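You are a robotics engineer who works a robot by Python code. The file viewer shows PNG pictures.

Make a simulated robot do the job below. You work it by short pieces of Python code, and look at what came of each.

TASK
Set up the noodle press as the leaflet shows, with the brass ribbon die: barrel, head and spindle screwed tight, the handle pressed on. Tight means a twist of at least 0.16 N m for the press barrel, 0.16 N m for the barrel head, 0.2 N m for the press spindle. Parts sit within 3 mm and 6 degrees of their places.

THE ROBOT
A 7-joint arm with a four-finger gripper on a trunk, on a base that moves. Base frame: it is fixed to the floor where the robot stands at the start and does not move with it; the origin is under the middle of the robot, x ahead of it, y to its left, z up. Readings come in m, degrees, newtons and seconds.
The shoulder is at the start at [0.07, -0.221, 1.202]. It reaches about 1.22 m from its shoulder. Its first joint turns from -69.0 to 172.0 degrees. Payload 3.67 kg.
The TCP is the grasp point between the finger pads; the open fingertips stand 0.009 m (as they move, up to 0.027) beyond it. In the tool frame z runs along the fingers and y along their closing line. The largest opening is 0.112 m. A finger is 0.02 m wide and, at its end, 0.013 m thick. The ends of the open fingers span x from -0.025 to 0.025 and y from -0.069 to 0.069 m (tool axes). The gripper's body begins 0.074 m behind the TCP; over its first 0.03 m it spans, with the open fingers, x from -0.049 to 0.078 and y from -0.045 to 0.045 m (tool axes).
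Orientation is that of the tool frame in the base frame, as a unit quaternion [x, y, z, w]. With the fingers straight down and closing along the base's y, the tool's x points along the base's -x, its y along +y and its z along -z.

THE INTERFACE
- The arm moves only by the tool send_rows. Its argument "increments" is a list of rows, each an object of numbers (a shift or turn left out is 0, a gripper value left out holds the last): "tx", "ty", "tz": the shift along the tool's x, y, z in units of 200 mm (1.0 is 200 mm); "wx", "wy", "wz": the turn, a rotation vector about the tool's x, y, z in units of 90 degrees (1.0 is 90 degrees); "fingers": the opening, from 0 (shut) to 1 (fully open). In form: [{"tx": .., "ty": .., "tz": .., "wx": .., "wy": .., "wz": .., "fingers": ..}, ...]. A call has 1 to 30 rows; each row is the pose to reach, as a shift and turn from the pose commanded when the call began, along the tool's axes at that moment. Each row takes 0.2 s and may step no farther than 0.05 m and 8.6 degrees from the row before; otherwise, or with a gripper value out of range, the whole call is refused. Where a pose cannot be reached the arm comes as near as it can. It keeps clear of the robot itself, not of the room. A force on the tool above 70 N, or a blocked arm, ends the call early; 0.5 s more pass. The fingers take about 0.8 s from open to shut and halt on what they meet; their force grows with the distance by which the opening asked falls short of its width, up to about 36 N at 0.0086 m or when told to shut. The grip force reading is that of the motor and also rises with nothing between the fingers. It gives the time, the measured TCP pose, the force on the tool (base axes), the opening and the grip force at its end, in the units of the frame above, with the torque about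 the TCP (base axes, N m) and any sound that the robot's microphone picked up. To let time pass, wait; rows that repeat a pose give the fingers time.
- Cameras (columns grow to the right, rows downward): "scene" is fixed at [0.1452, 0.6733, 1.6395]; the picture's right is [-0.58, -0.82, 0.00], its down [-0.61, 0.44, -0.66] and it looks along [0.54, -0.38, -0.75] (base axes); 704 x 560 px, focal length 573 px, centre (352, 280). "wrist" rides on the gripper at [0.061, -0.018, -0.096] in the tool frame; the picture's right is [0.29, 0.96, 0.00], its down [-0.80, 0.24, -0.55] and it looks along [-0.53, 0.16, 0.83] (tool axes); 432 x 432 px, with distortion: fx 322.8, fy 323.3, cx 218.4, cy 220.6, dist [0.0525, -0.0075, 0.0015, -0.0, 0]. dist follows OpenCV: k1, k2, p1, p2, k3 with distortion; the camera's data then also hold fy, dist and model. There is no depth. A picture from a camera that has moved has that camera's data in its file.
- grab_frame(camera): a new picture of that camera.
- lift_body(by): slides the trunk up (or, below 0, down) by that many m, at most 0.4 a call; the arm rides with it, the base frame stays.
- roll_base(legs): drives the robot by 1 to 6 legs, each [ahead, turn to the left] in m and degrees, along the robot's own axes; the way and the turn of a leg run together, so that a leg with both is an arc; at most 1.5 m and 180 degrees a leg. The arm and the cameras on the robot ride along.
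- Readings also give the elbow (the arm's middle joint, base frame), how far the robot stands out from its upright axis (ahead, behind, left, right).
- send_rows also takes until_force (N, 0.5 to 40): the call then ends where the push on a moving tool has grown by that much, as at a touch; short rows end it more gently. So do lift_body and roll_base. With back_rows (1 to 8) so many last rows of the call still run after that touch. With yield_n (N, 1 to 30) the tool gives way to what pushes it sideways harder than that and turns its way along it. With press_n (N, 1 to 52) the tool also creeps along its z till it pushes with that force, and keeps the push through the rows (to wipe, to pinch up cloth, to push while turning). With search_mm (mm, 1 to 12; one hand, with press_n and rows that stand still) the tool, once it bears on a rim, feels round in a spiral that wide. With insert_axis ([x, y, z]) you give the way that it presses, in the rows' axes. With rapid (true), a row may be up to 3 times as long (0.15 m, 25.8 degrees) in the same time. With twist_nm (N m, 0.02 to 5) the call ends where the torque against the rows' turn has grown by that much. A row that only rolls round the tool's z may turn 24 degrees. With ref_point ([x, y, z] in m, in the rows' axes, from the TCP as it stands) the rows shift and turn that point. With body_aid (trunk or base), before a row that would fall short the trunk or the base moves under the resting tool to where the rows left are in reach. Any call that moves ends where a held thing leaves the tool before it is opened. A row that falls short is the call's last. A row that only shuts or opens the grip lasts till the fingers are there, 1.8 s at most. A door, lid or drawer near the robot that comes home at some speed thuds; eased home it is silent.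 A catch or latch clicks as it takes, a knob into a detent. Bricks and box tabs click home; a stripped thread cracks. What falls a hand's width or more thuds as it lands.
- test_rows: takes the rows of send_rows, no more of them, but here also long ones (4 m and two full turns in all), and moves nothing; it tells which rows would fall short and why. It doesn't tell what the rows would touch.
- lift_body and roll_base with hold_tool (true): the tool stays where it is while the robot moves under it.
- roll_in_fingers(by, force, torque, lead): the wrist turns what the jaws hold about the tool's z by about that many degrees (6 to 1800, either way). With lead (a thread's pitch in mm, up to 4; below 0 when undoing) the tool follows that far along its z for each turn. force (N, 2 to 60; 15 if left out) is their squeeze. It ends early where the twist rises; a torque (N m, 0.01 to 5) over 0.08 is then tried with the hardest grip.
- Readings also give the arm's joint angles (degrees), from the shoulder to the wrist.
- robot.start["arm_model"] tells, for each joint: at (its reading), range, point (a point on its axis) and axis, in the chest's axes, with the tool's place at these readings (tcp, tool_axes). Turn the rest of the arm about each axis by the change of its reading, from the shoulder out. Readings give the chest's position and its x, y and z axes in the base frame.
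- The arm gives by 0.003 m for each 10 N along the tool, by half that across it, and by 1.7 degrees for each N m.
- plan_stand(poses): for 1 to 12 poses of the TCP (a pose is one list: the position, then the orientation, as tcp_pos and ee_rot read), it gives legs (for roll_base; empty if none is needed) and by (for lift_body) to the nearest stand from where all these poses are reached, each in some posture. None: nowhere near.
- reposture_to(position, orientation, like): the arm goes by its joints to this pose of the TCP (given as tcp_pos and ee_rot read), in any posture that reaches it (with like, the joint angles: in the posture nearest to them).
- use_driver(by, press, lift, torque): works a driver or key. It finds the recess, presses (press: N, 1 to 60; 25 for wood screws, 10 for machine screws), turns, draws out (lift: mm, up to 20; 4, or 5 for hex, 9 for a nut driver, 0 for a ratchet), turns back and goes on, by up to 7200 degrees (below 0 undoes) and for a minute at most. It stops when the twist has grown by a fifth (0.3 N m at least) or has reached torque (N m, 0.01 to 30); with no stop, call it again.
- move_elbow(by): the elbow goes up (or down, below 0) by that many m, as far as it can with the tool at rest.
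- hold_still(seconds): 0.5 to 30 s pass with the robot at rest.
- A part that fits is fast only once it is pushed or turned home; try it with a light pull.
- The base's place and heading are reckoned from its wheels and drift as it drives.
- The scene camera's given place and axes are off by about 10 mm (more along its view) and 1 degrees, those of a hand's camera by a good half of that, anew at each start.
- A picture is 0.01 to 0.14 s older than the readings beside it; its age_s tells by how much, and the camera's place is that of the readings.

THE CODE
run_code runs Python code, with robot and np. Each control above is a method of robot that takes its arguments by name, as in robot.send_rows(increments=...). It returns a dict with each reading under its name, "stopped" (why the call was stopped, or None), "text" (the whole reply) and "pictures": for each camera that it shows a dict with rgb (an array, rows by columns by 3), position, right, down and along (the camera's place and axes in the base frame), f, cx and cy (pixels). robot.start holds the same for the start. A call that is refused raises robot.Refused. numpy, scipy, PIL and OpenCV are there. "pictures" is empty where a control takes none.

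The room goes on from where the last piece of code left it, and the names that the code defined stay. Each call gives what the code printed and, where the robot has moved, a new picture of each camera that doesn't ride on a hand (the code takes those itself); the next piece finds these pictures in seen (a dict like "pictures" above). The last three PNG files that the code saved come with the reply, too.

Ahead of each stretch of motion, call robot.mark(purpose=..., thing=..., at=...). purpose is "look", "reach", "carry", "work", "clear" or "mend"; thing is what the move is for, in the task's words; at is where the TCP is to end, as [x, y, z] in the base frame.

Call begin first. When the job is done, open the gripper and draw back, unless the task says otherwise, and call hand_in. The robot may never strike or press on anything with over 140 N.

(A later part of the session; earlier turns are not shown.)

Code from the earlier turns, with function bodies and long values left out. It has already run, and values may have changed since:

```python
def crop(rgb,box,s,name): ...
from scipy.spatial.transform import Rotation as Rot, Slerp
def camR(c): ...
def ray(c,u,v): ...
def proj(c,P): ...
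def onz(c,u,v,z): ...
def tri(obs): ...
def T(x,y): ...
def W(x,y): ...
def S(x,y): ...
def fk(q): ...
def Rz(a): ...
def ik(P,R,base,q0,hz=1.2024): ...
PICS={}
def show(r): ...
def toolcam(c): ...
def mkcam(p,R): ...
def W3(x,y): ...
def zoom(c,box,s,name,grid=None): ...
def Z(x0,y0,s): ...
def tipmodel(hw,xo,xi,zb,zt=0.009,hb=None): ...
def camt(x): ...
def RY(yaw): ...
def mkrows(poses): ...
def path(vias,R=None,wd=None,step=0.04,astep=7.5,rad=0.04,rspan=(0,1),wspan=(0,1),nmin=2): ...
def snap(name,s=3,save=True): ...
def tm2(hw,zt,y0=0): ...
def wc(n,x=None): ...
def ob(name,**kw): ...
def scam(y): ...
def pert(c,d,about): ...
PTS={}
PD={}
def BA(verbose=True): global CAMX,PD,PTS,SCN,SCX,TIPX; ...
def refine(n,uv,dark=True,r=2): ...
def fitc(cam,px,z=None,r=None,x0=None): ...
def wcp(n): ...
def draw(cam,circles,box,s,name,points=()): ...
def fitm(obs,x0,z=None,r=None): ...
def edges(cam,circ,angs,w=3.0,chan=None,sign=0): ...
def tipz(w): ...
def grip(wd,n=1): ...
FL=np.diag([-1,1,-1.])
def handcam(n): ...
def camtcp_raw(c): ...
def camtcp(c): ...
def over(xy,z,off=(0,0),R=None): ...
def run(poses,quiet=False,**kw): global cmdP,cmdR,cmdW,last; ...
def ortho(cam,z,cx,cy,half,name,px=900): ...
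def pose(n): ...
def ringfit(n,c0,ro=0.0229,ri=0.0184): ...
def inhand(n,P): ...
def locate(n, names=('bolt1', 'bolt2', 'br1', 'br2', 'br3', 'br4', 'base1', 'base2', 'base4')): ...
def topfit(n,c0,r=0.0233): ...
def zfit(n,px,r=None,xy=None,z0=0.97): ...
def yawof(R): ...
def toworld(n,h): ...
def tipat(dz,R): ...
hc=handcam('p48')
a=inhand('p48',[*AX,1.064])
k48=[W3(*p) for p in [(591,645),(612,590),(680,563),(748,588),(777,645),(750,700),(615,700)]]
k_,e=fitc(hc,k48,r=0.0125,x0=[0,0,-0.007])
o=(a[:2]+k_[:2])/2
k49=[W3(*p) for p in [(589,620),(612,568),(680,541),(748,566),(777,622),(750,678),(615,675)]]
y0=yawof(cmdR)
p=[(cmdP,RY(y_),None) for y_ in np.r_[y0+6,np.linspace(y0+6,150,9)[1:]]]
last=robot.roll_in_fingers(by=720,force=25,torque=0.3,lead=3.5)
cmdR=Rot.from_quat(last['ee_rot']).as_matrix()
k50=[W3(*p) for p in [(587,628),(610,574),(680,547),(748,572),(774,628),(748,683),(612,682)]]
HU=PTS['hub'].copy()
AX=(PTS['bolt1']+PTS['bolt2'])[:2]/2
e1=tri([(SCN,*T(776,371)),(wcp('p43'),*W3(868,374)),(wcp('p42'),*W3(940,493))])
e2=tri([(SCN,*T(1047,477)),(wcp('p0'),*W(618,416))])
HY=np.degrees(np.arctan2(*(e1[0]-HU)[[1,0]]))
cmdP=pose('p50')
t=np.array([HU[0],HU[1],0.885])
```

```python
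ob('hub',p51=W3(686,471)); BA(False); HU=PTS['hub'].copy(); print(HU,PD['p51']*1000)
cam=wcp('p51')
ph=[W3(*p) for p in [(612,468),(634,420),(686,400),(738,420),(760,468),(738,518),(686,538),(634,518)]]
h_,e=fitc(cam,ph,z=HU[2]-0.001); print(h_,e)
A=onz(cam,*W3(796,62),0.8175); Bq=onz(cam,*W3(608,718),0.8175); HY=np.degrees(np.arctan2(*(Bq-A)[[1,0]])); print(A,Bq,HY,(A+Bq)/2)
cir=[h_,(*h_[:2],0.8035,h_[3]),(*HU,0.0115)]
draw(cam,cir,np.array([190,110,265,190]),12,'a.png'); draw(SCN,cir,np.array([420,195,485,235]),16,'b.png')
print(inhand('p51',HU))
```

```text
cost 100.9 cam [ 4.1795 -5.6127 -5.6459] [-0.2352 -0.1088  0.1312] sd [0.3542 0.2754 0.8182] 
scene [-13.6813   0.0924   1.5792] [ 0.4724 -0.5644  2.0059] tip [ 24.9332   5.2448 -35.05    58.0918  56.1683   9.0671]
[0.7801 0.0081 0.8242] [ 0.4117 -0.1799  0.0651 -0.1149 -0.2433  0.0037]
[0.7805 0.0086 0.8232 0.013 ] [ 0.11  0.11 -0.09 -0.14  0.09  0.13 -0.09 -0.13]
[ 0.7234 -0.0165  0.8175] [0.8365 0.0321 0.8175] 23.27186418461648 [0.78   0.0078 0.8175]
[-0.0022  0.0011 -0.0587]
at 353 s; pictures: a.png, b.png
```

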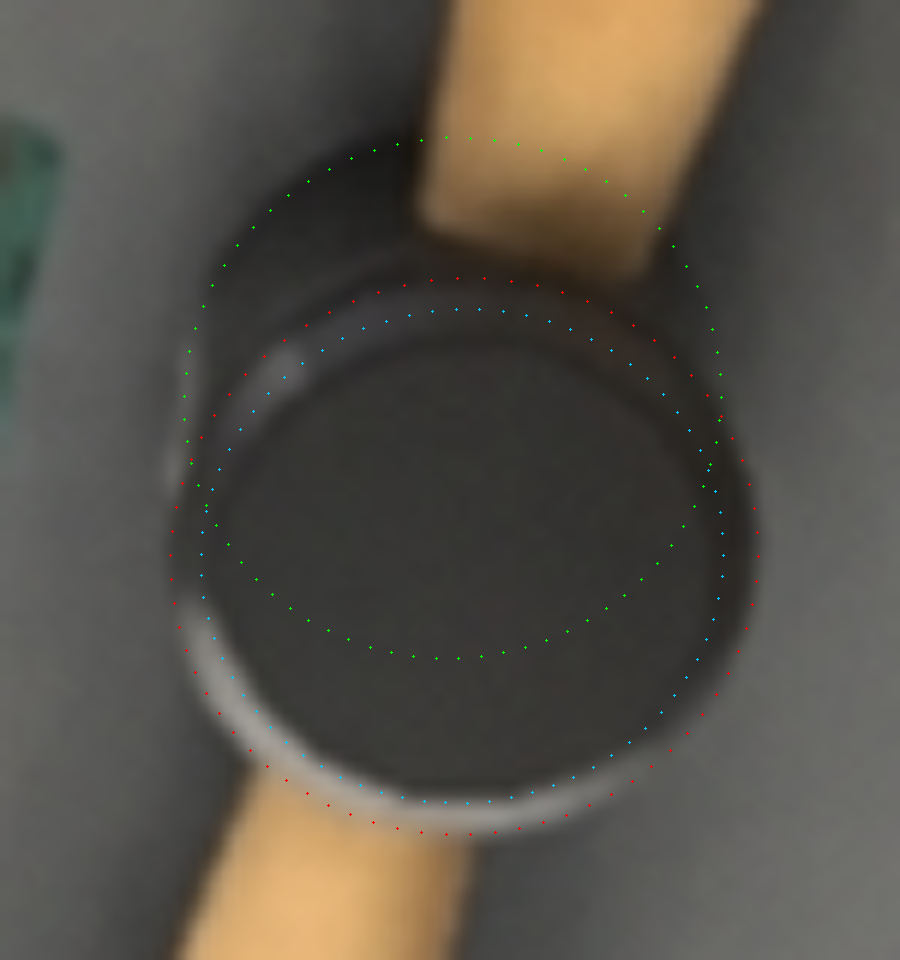

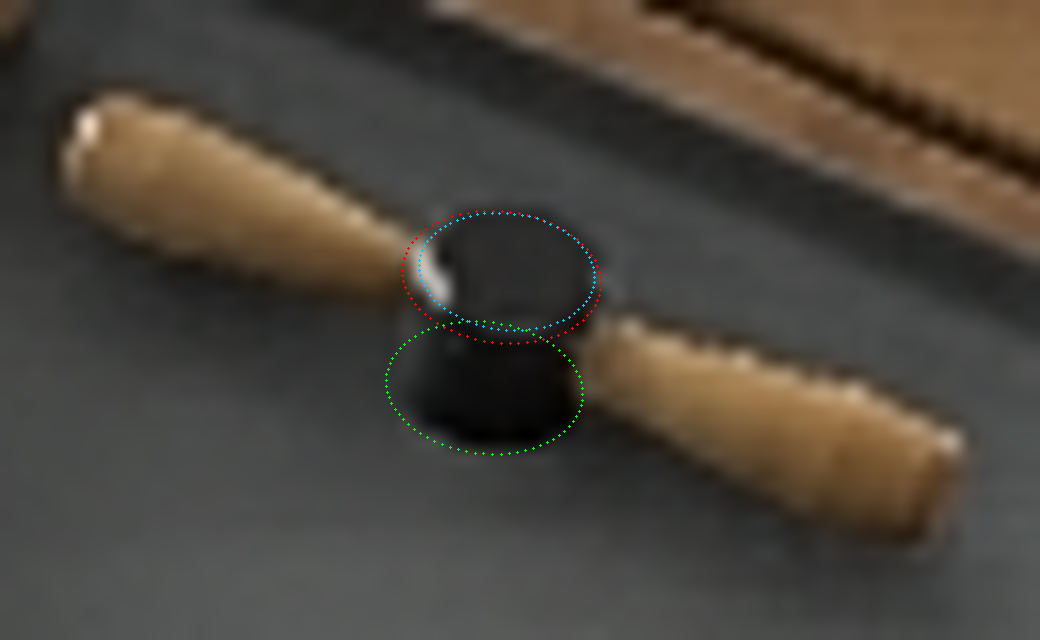

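```python
hh=inhand('p51',[*h_[:2],HU[2]]); print(hh)
y_true=yawof(camtcp(PICS['p51'])[1]); print(y_true)
t=cmdP+cmdR@FL@np.array([hh[0],hh[1],0])+[0,0,hh[2]+0.0098]
p=path([t],RY(21+23.3-y_true),step=0.022)
run(p+[(p[-1][0],p[-1][1],0.0)])
c=snap('p52')
```

```text
[-0.0017  0.0014 -0.0587]
21.09604767117701
{'t': 355.4, 'stopped': None, 'tcp_pos': [0.7802, 0.0093, 0.8351], 'ee_rot': [-0.203, 0.979, 0.001, 0.002], 'contact_force': [-0.5, 0.5, 1.8], 'torque': [0.03, 0.03, -0.02], 'grip_width': 0.0239, 'grip_force': 35.8, 'joint angles': [143.4, 36.3, -28.3, 116.8, -29.6, -15.7, 12.6]}
["joints allow a turn about the tool's z of: [250.0, -220.0]"]
cmd [0.7787 0.0085 0.8361]
p52 camtcp [0.7802 0.0095 0.8353] read [0.7802 0.0093 0.8351] cmd [0.7787 0.0085 0.8361]
at 355 s; pictures: scene, p52.png
```

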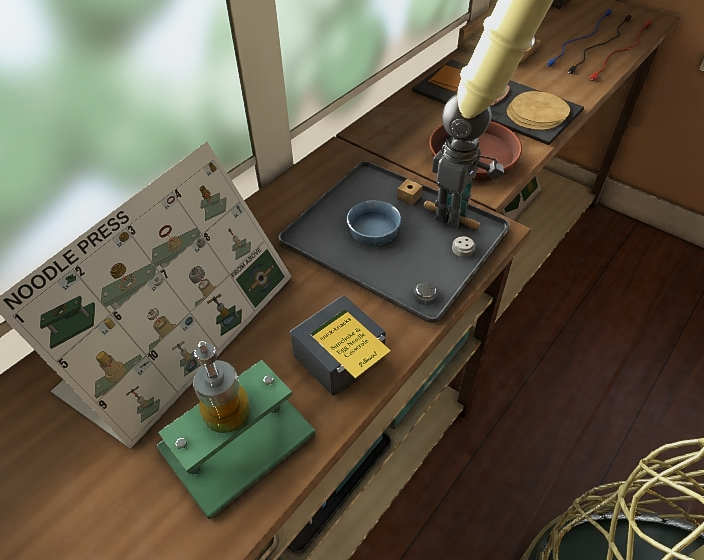

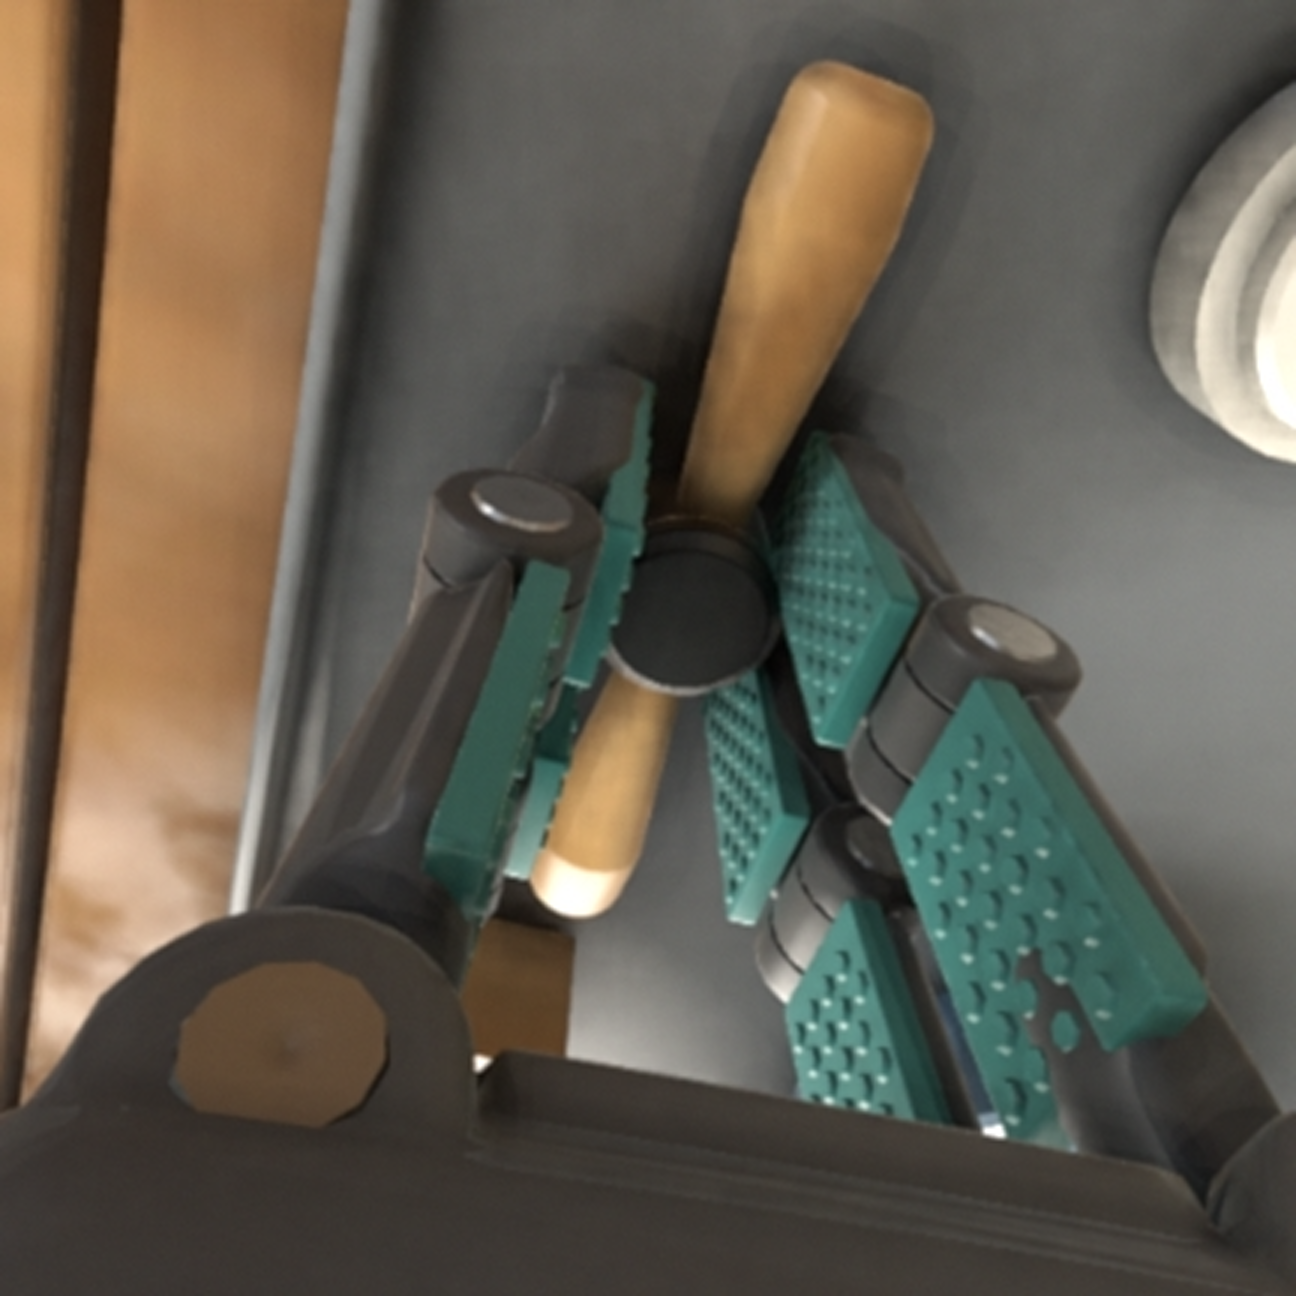

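```python
hc=handcam('p52')
ph=[W3(*p) for p in [(610,650),(640,682),(690,696),(745,680),(778,625),(765,570),(700,535),(645,547)]]
hb,e=fitc(hc,ph,z=-0.012,x0=[0,0]); print(hb,e, onz(hc,*W3(690,617),-0.0108))
A=onz(hc,*W3(858,105),-0.0178); Bq=onz(hc,*W3(580,882),-0.0178); hy=np.degrees(np.arctan2(*(Bq-A)[[1,0]])); print(A,Bq,hy)
d=PTS['bolt1']-PTS['bolt2']; BY=np.degrees(np.arctan2(d[1],d[0])); print(BY)
dy=yawof(camtcp(PICS['p52'])[1])-yawof(cmdR)
R1=RY(BY-hy-dy)
robot.mark(purpose='carry',thing='handle',at=[*AX,1.082])
t=over(AX,1.110,hb[:2],R1)
run(path([cmdP+[-0.01,0.02,0.2],t+[0.015,-0.06,0.035],t+[0,0,0.025],t],R1,rad=0.1,rspan=(0.1,0.9)))
c=snap('p53')
```

```text
[ 0.0001  0.0012 -0.012   0.0126] [-0.39 -0.05  0.3   0.3  -0.44 -0.13  0.29  0.11] [-0.0009  0.0008 -0.0108]
[-0.0625  0.     -0.0178] [ 0.0598  0.0002 -0.0178] 0.11143223673398496
99.19158122561369
{'t': 360.5, 'stopped': None, 'tcp_pos': [0.574, 0.6103, 1.1107], 'ee_rot': [0.76, -0.65, 0.001, -0.002], 'contact_force': [-0.4, 0.2, -0.4], 'torque': [-0.01, -0.01, -0.02], 'grip_width': 0.0239, 'grip_force': 35.3, 'joint angles': [135.8, 7.4, 26.8, 84.5, -27.5, -59.2, -17.2]}
["joints allow a turn about the tool's z of: [130.0, -170.0]"]
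cmd [0.5752 0.6104 1.11  ]
p53 camtcp [0.5744 0.6106 1.1104] read [0.574  0.6103 1.1107] cmd [0.5752 0.6104 1.11  ]
at 360 s; pictures: scene, p53.png
```

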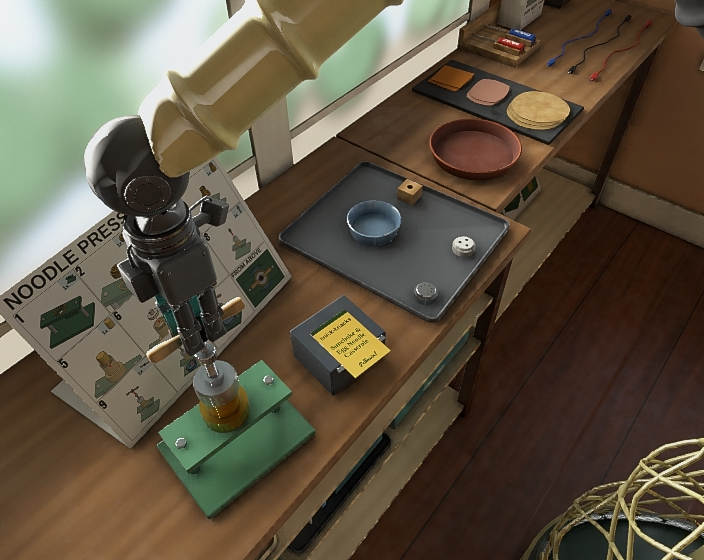

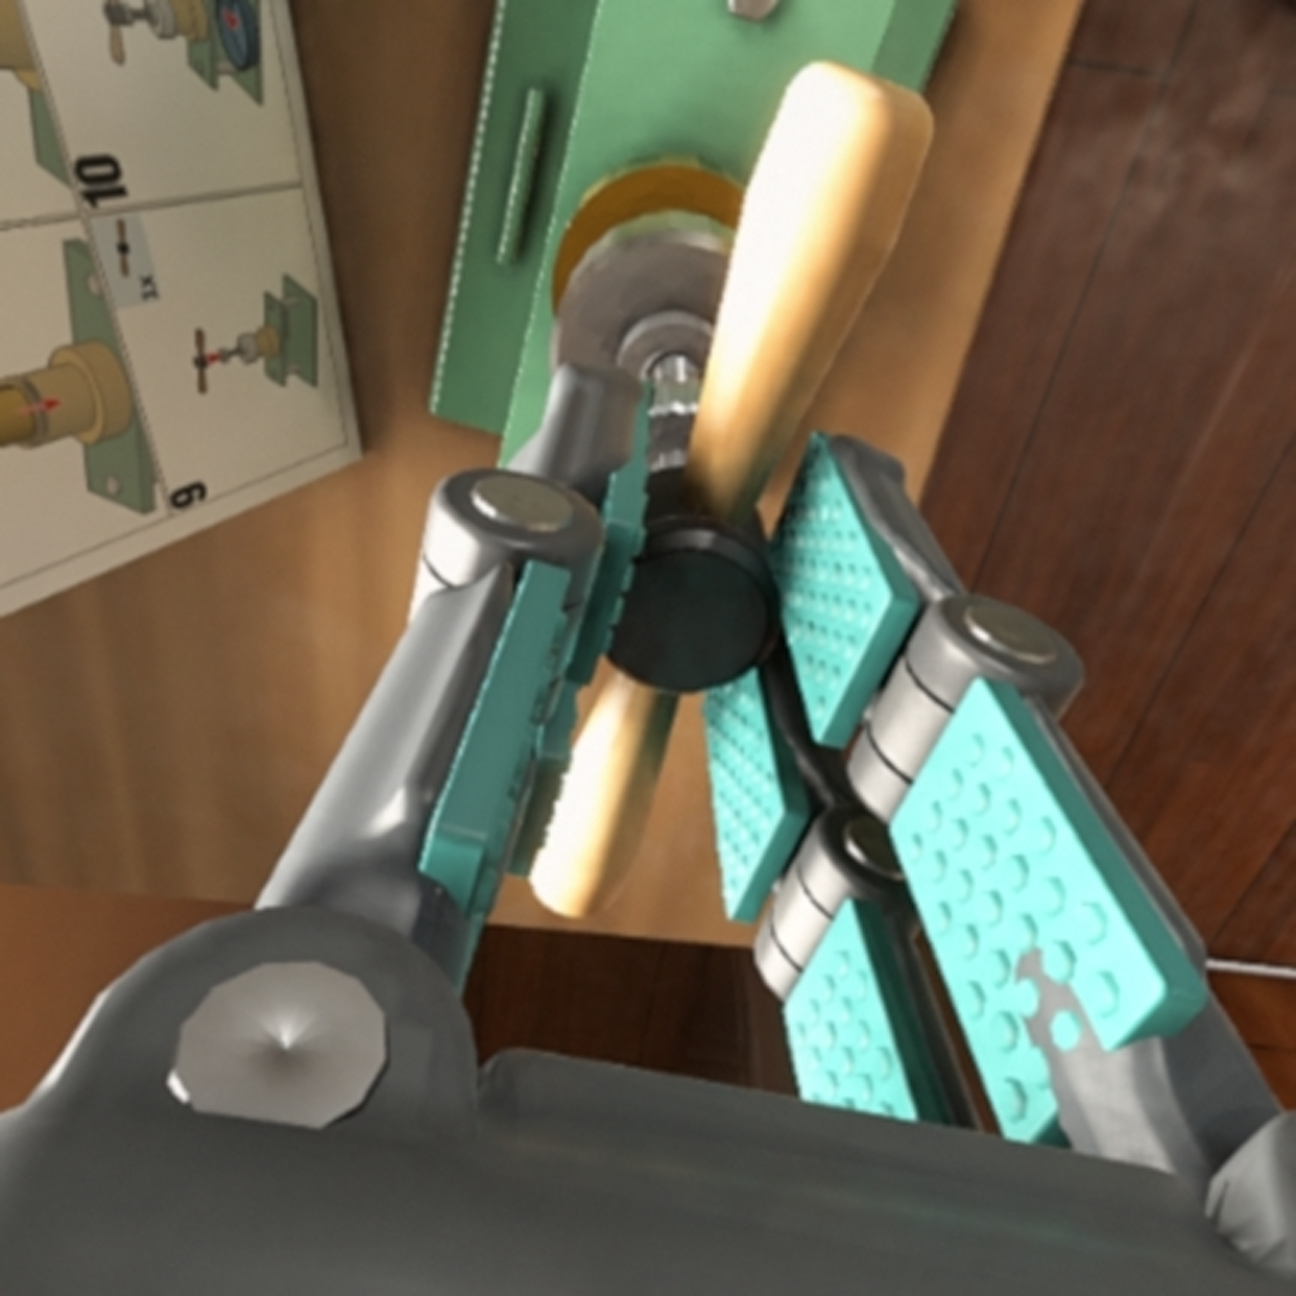

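```python
ob('base3',p53=W3(430,411)); ob('stopL',p53=W3(505,265)); ob('stopR',p53=W3(536,91)); ob('leafL',p53=W3(363,455))
hc=handcam('p53'); a=inhand('p53',[*AX,1.064]); b=inhand('p53',[*AX,0.996]); f_=inhand('p53',[*AX,0.921]); k_=inhand('p53',[*AX,1.049]); print(a,b,f_)
draw(hc,[(*a,0.005),(*b,0.013),(*f_,0.034),(*k_,0.0125),(-0.001,0.0002,-0.0317,0.013),(-0.001,0.0002,-0.0108,0.011),(b[0],b[1],b[2]-0.01,0.0272)],np.array([175,45,275,240]),7,'a.png')
s=robot.grab_frame(camera='scene')['pictures']['scene']; SCN2=dict(SCN); SCN2['rgb']=s['rgb']
draw(SCN2,[(*AX,1.064,0.005),(*AX,1.049,0.0125),(*AX,0.996,0.0075),(*toworld('p53',[-0.001,0.0002,-0.0317]),0.013)],np.array([140,290,250,400]),10,'b.png',points=[toworld('p53',[-0.001+x,0.0002,-0.0178]) for x in (-0.063,0.063)])
```

```text
[-0.0004  0.0004 -0.0464] [-0.0006  0.0004 -0.1144] [-0.0009  0.0003 -0.1894]
at 360 s; pictures: a.png, b.png
```

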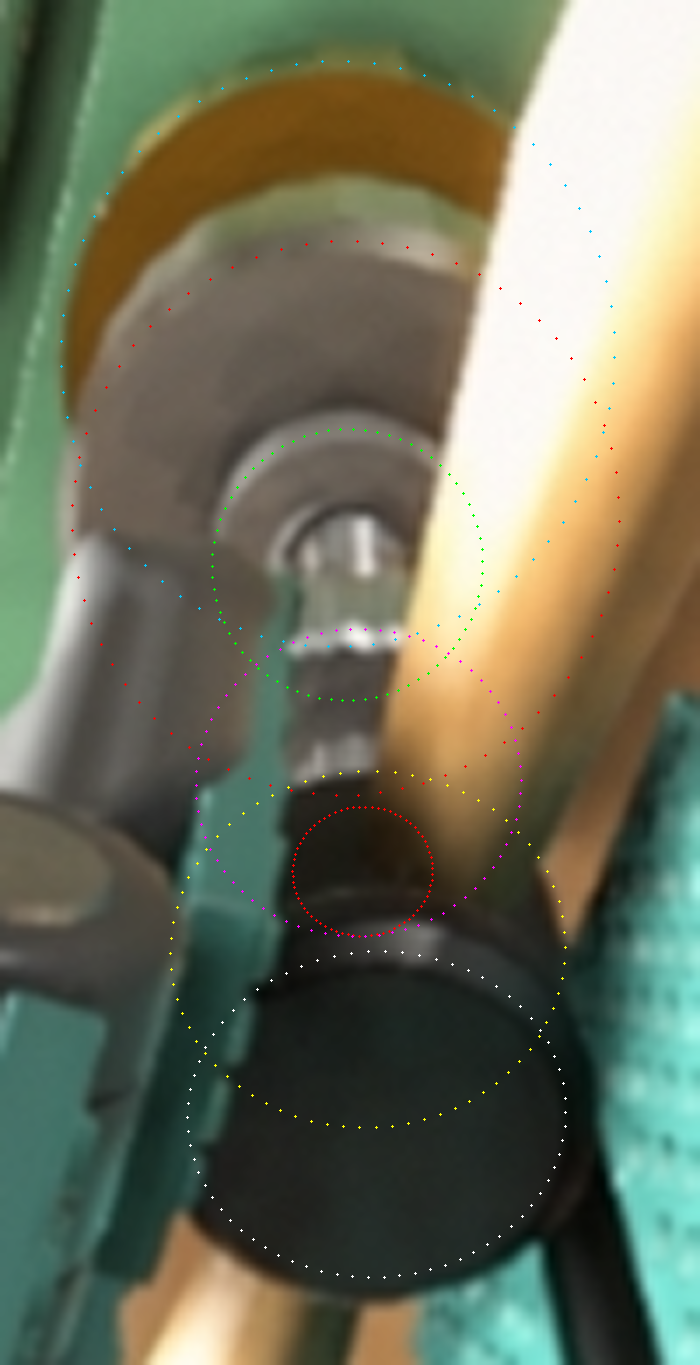

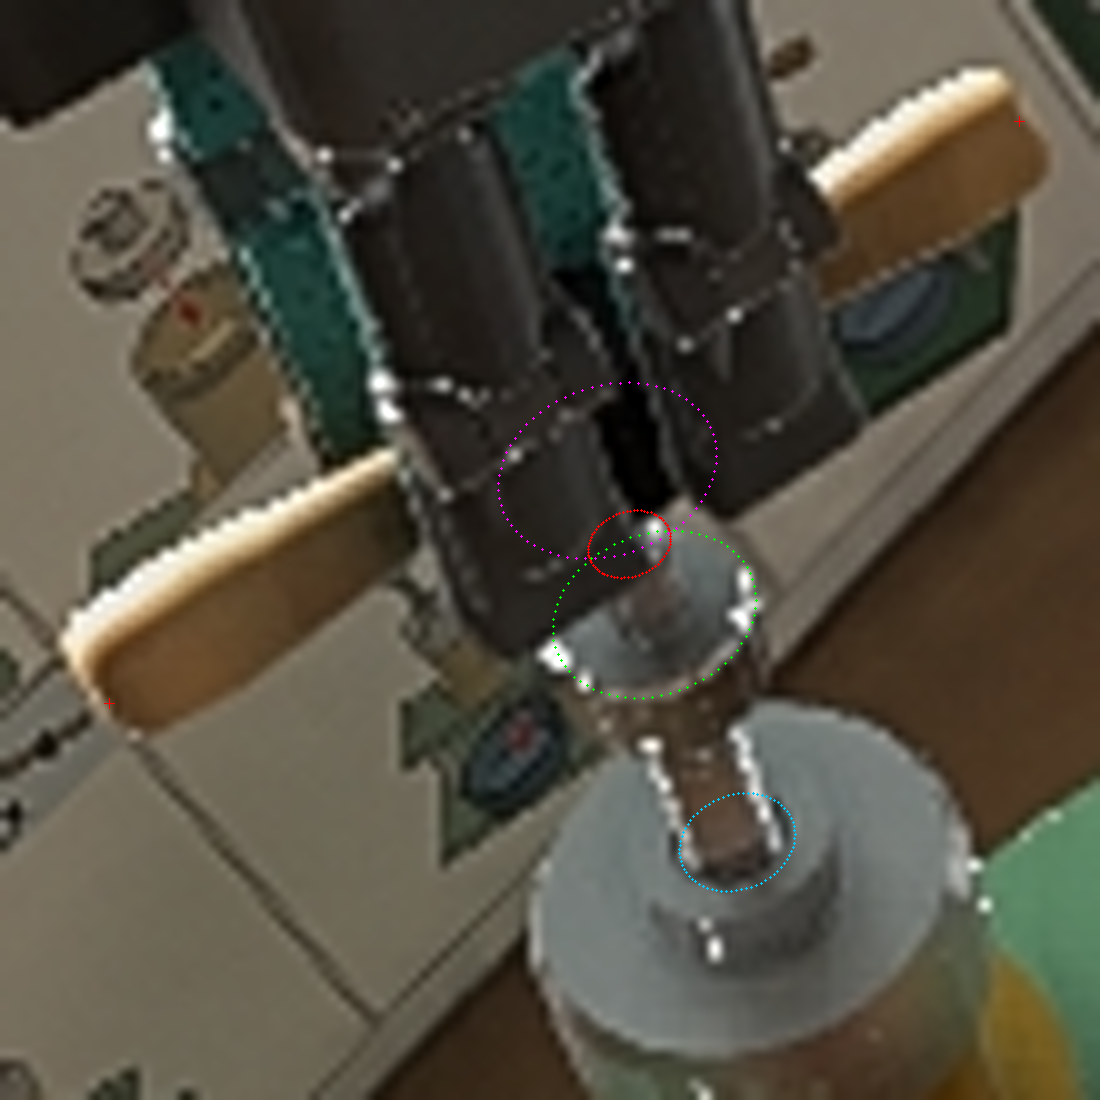

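```python
d=cmdR@FL@np.array([0.0004,0.0002,0]); p0_=cmdP.copy()
r=run([(p0_+d+[0,0,-dz],cmdR,None) for dz in np.arange(0.004,0.0341,0.003)],until_force=8)
c=snap('p54',save=False); zoom(c,(175,45,275,240),7,'a.png')
s=robot.grab_frame(camera='scene')['pictures']['scene']; crop(s['rgb'],(140,290,250,400),10,'b.png')
```

```text
{'t': 363.4, 'stopped': "stopped in row 11: the force on the tool changed by as much as was asked; the commanded pose now lies on the row's line, as far along as the tool got", 'tcp_pos': [0.5745, 0.6114, 1.08], 'ee_rot': [0.76, -0.649, 0.001, 0.001], 'contact_force': [-3.3, -1.7, 1.9], 'torque': [-0.14, 0.02, -0.03], 'grip_width': 0.0235, 'grip_force': 36.0, 'joint angles': [134.0, 6.7, 26.0, 84.9, -27.7, -57.0, -17.0]}
["joints allow a turn about the tool's z of: [130.0, -170.0]", 'heard: snap', "stopped in row 11: the force on the tool changed by as much as was asked; the commanded pose now lies on the row's line, as far along as the tool got"]
cmd [0.575  0.6107 1.08  ]
p54 camtcp [0.575  0.6115 1.0797] read [0.5745 0.6114 1.08  ] cmd [0.575  0.6107 1.08  ]
at 363 s; pictures: scene, a.png, b.png
```

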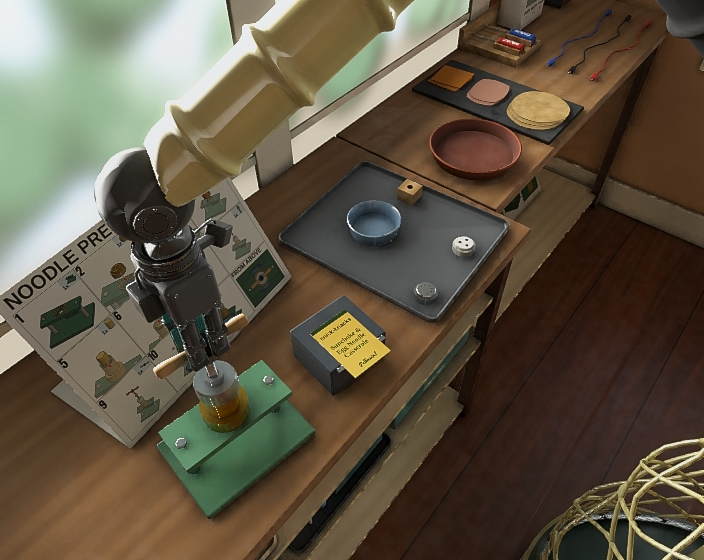

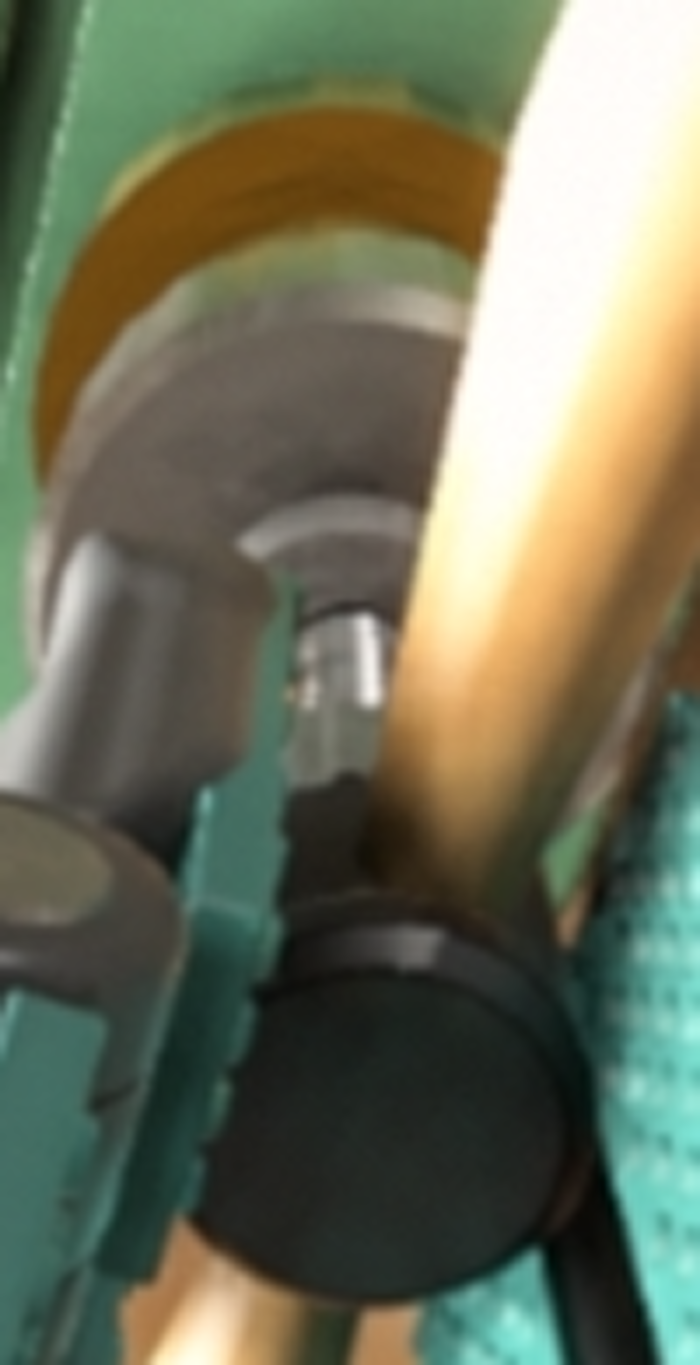

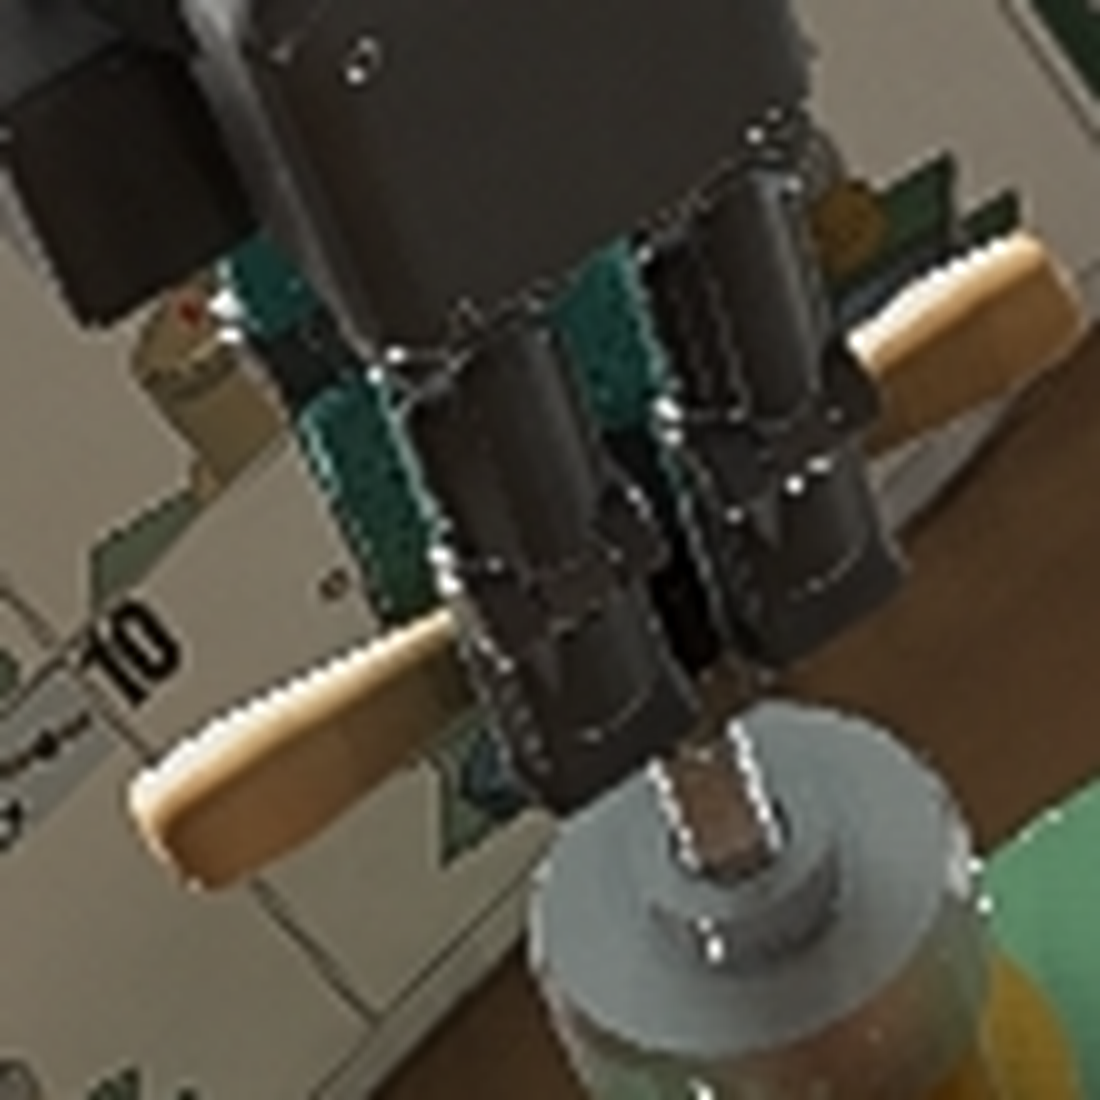

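```python
robot.mark(purpose='work',thing='handle',at=[*AX,1.081])
p0_=cmdP.copy()
r=run([(p0_+[-0.0003,-0.0002,dz],cmdR,None) for dz in (0.001,0.002,0.002,0.002)])
c=snap('p55',save=False); zoom(c,(175,45,275,240),7,'a.png')
```

```text
{'t': 364.2, 'stopped': None, 'tcp_pos': [0.5745, 0.6114, 1.08], 'ee_rot': [0.76, -0.649, 0.001, 0.001], 'contact_force': [-3.4, 2.8, -3.5], 'torque': [-0.1, 0.03, -0.01], 'grip_width': 0.0235, 'grip_force': 36.1, 'joint angles': [134.1, 6.8, 26.0, 85.1, -27.7, -56.8, -17.0]}
['mean force: [-3.25, 1.83, -2.96]', "joints allow a turn about the tool's z of: [130.0, -170.0]"]
cmd [0.5747 0.6105 1.082 ]
p55 camtcp [0.5749 0.6115 1.0803] read [0.5745 0.6114 1.08  ] cmd [0.5747 0.6105 1.082 ]
at 364 s; pictures: scene, a.png
```

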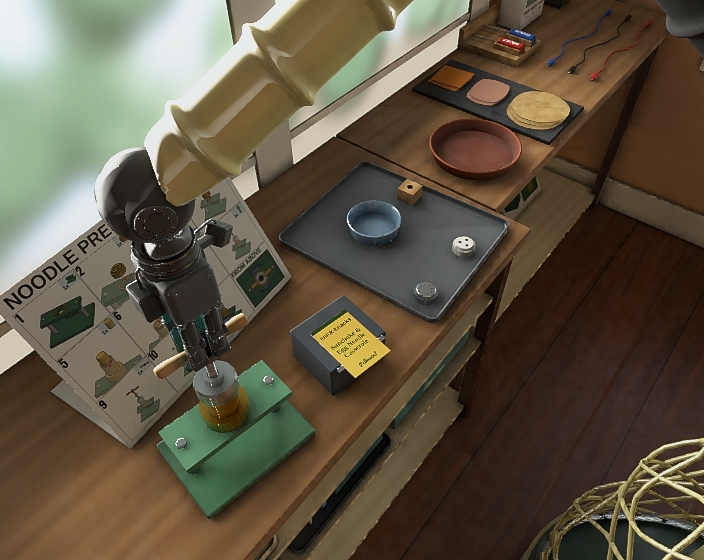

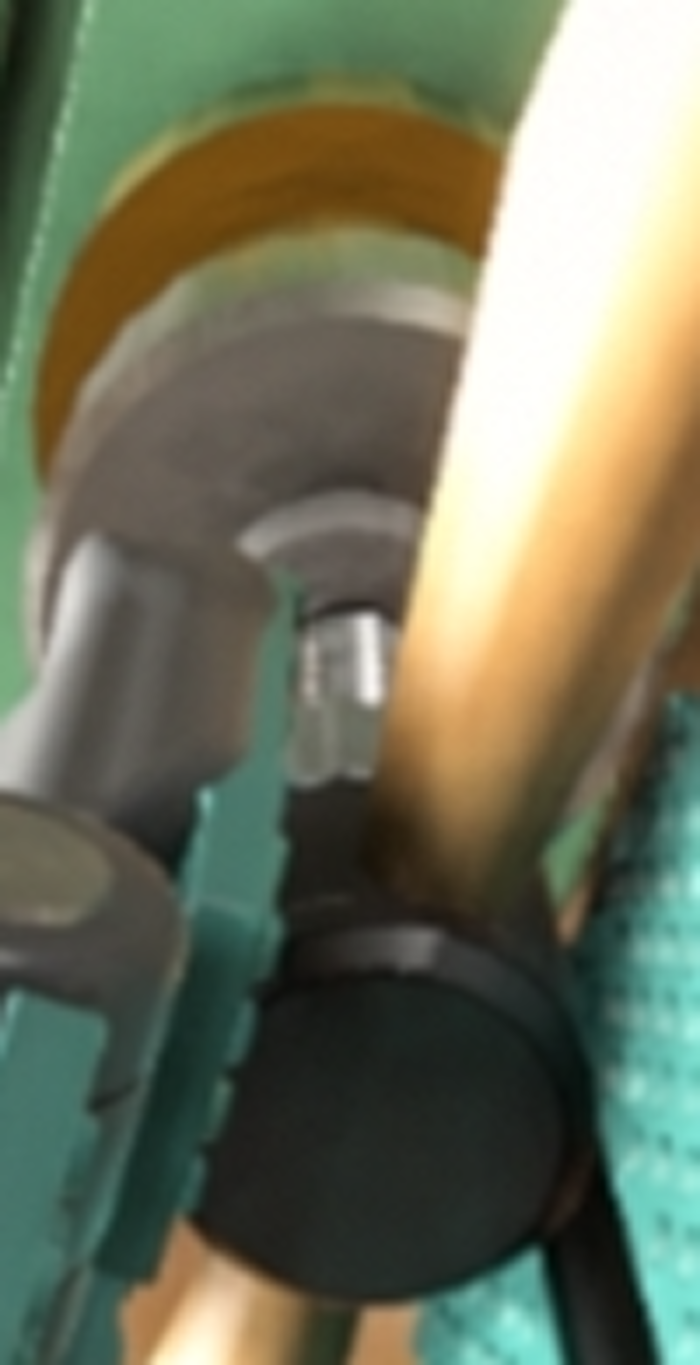

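```python
BA(False); AX=(PTS['bolt1']+PTS['bolt2'])[:2]/2
d=PTS['bolt1']-PTS['bolt2']; SY=np.degrees(np.arctan2(d[1],d[0]))-90; NS=np.array([np.cos(np.radians(SY)),np.sin(np.radians(SY)),0]); TS=np.array([-NS[1],NS[0],0]); AX3=np.array([*AX,0])
def st(P): q=np.array(P)-AX3; return np.array([q@NS,q@TS,q[2]])
for k in ('br1','br2','br3','br4','base1','base2','base3','base4','stopL','stopR','bolt1','n1','n2','boxc'): print(k,st(PTS[k]))
rim={'p4':[(440,700),(520,697),(600,707),(700,752),(770,835),(794,900),(770,975),(700,1040),(645,1068)],
'p24':[(5,85),(100,145),(200,182),(300,192),(400,175),(500,110),(570,20)],
'p41':[(502,835),(530,760),(600,712),(690,694),(760,697),(530,905),(620,968),(700,981),(790,965)],
'p17':[(1280,70),(1180,130),(1090,230),(1040,350),(1035,430),(1070,520),(1150,572),(1230,586)],
'p5':[(460,838),(540,840),(640,872),(740,935),(800,1005),(817,1060)]}
BW,e=fitm([(wcp(n),[W3(*p) for p in v]) for n,v in rim.items()],[.8435,.163,.838,.055]); print(BW,e)
x,y=BW[:2]
cir=[BW,(x,y,BW[2],BW[3]-0.003),(x,y,0.8035,0.047),(x,y,0.8075,0.043)]
draw(wcp('p4'),cir,np.array([120,200,280,365]),6,'a.png'); draw(wcp('p41'),cir,np.array([160,205,290,335]),8,'b.png'); draw(SCN,cir,np.array([340,194,408,250]),15,'c.png')
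```

```text
cost 102.7 cam [ 4.1608 -5.5992 -5.6359] [-0.2311 -0.1043  0.1311] sd [0.352  0.2697 0.8165] 
scene [-13.4711   0.4026   1.2471] [ 0.4502 -0.5623  1.9987] tip [ 24.9281   5.2438 -35.0422  58.0842  56.1593   9.0669]
br1 [-0.0373  0.0899  0.8957]
br2 [-0.0375 -0.0895  0.896 ]
br3 [ 0.0377 -0.0892  0.896 ]
br4 [0.0373 0.0897 0.8961]
base1 [-0.0725  0.0975  0.8103]
base2 [-0.0724 -0.0982  0.8101]
base3 [0.0738 0.0982 0.8121]
base4 [ 0.0736 -0.0976  0.811 ]
stopL [0.0549 0.0293 0.8205]
stopR [ 0.0555 -0.0286  0.8215]
bolt1 [0.     0.0749 0.9004]
n1 [-0.0773 -0.2578  0.8763]
n2 [-0.0758 -0.1821  0.8745]
boxc [ 0.0647 -0.1649  0.8726]
[0.845  0.1621 0.837  0.0564] [-0.5 -0.4  0.5  0.7 -0.5  0.8 -0.  -0.5  0.6  0.4  0.6  0.6  0.4  0.7  0.4  0.2  0.1  1.   0.4 -0.6  0.1 -1.8 -0.9 -0.1  0.3 -0.5  0.7  0.8 -0.1
 -0.4 -0.5 -0.8  0.3 -0.5  0.4 -0.6 -1.4 -0.4  0.6]
at 364 s; pictures: a.png, b.png, c.png
```

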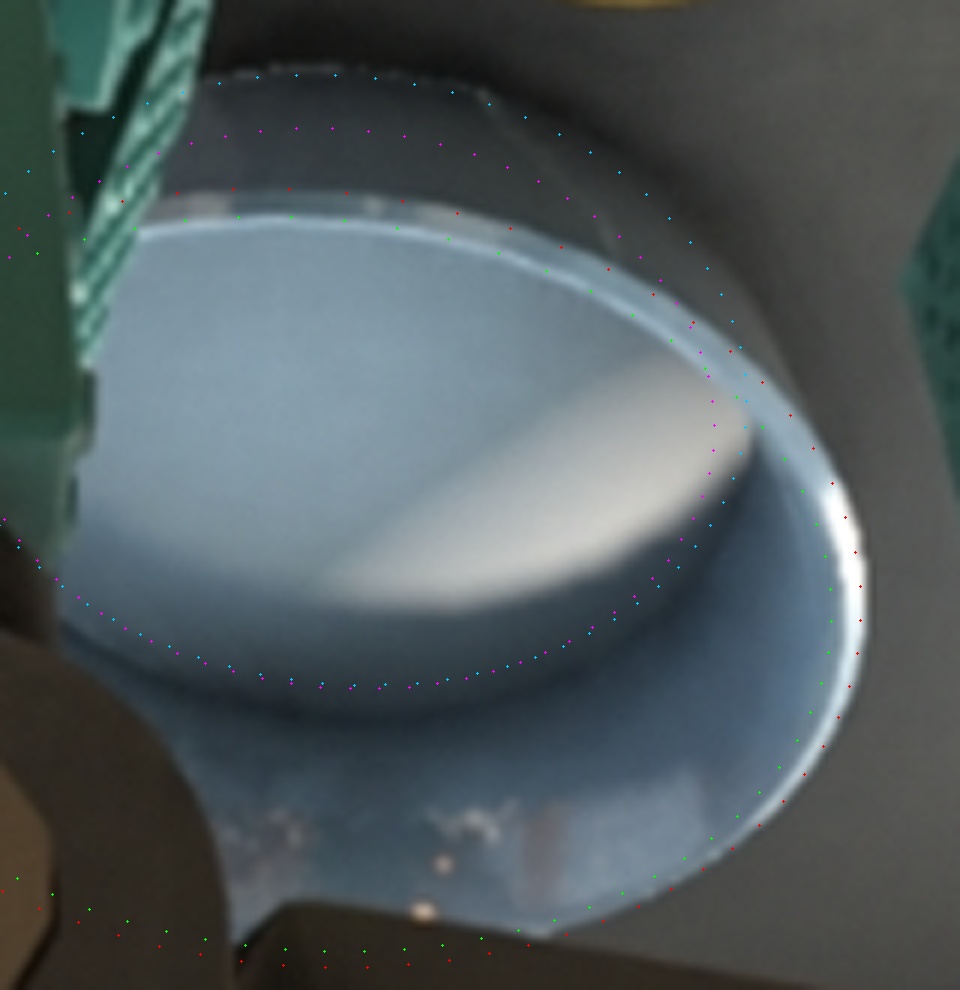

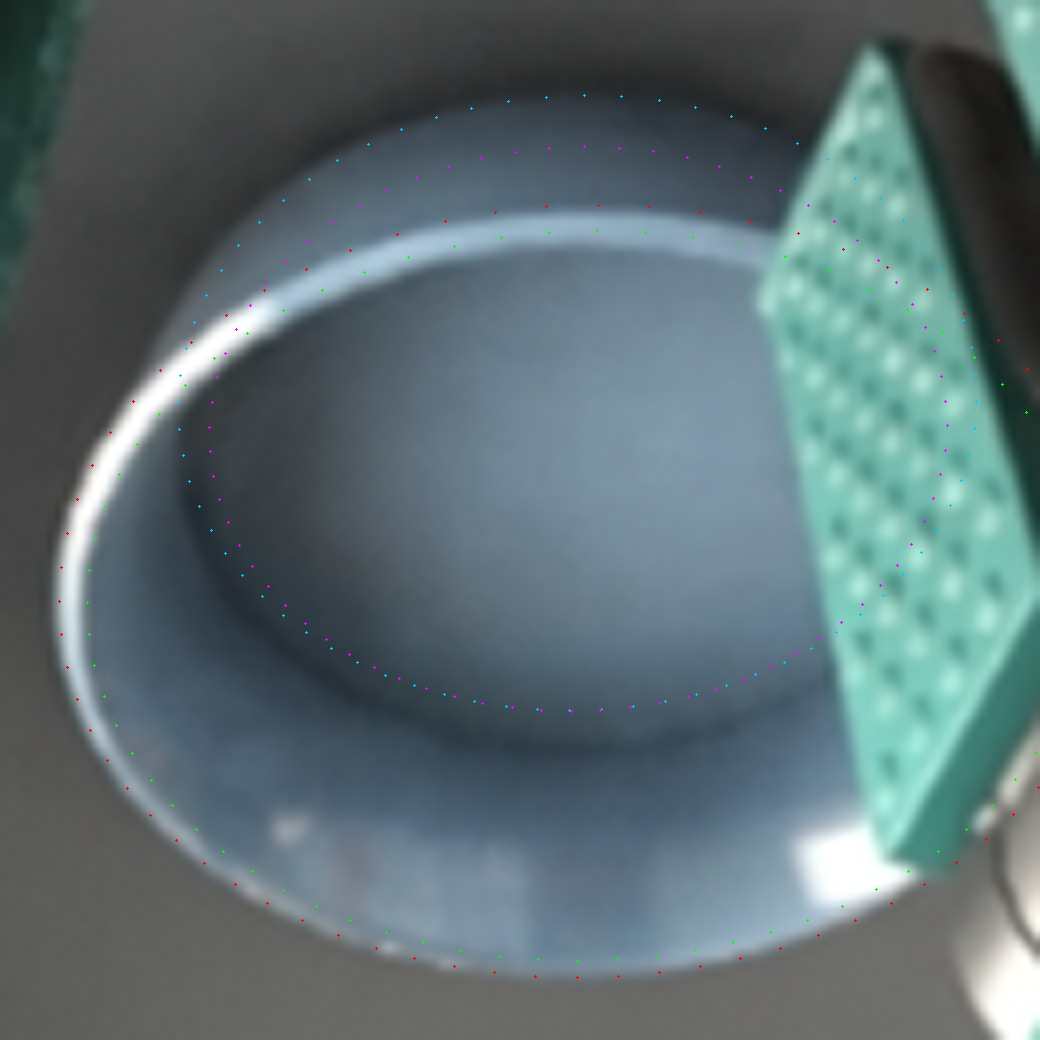

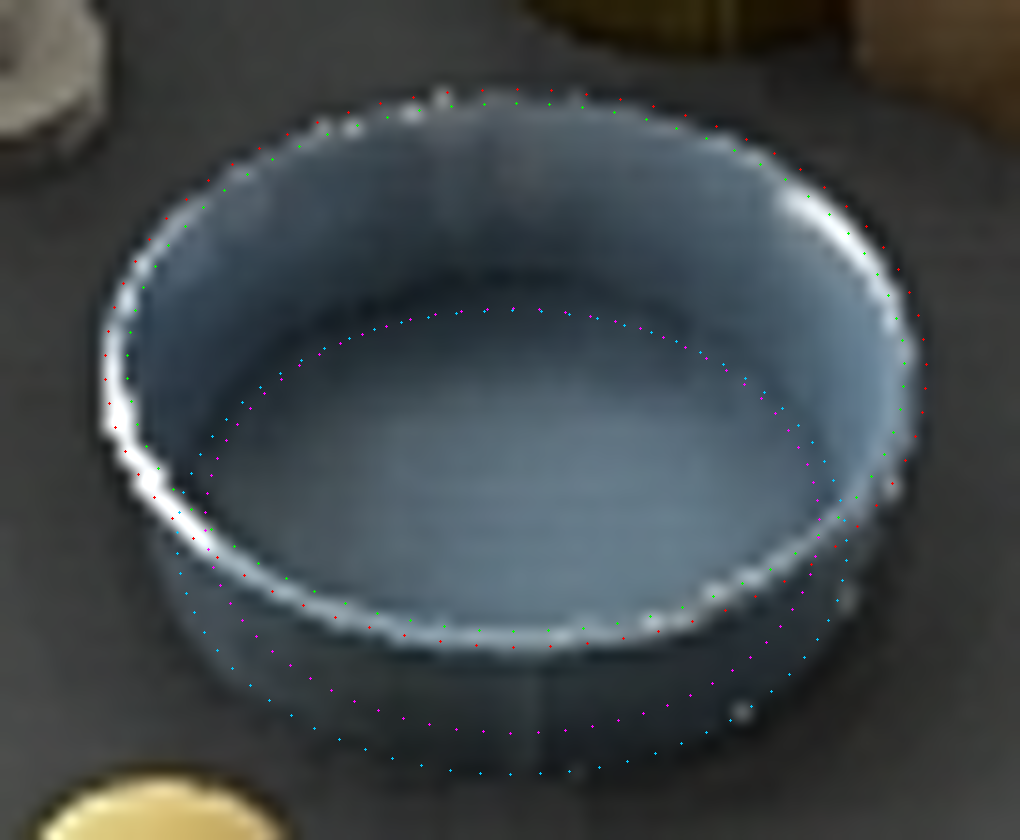

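```python
robot.mark(purpose='clear',thing='handle',at=[*AX,1.13])
run([(cmdP+[0.0003,0,-0.001],cmdR,0.036)],quiet=True)
c=snap('p56',save=False)
print(pose('p56')-cmdP, np.degrees(Rot.from_matrix(camtcp(c)[1]@cmdR.T).as_rotvec()))
cmdP=pose('p56')
def RT(tilt,yaw=None): return Rot.from_rotvec(-TS*np.radians(tilt)).as_matrix()@RY(SY+90)
RB=RT(12); print(RB[:,2],NS)
BC=np.array([BW[0],BW[1],BW[2]])
rimP=BC-NS*0.0512
GP=rimP-RB[:,2]*(0.026-0.018); print(GP)
pre=GP-RB[:,2]*0.045
robot.mark(purpose='reach',thing='bowl',at=list(GP))
p=path([cmdP+[0,0,0.062],cmdP+[0.07,-0.15,0.05],pre-RB[:,2]*0.07,pre],RB,0.032,rad=0.05,rspan=(0.2,0.9),wspan=(0.25,1))
print(robot.test_rows(increments=mkrows([p[i] for i in (len(p)//2,len(p)-1)]))['text'])
run(p)
c=snap('p57')
```

```text
p56 camtcp [0.5749 0.6112 1.0808] read [0.5743 0.6107 1.0813] cmd [0.575  0.6105 1.081 ]
[-0.0001  0.0007 -0.0002] [-0.0297  0.3197 -0.0729]
[ 0.2052  0.0332 -0.9781] [0.9872 0.1597 0.    ]
[0.7928 0.1536 0.8448]
every row is in reach
{'t': 369.0, 'stopped': None, 'tcp_pos': [0.7838, 0.1538, 0.8876], 'ee_rot': [0.758, -0.644, 0.067, -0.079], 'contact_force': [-0.3, -0.3, 0.3], 'torque': [0.05, -0.04, 0.02], 'grip_width': 0.0319, 'grip_force': 0.1, 'joint angles': [142.3, 26.2, -16.7, 118.2, -63.4, -12.9, -16.7]}
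["joints allow a turn about the tool's z of: [310.0, -170.0]"]
cmd [0.7836 0.1521 0.8889]
p57 camtcp [0.7842 0.1536 0.8879] read [0.7838 0.1538 0.8876] cmd [0.7836 0.1521 0.8889]
at 369 s; pictures: scene, p57.png
```

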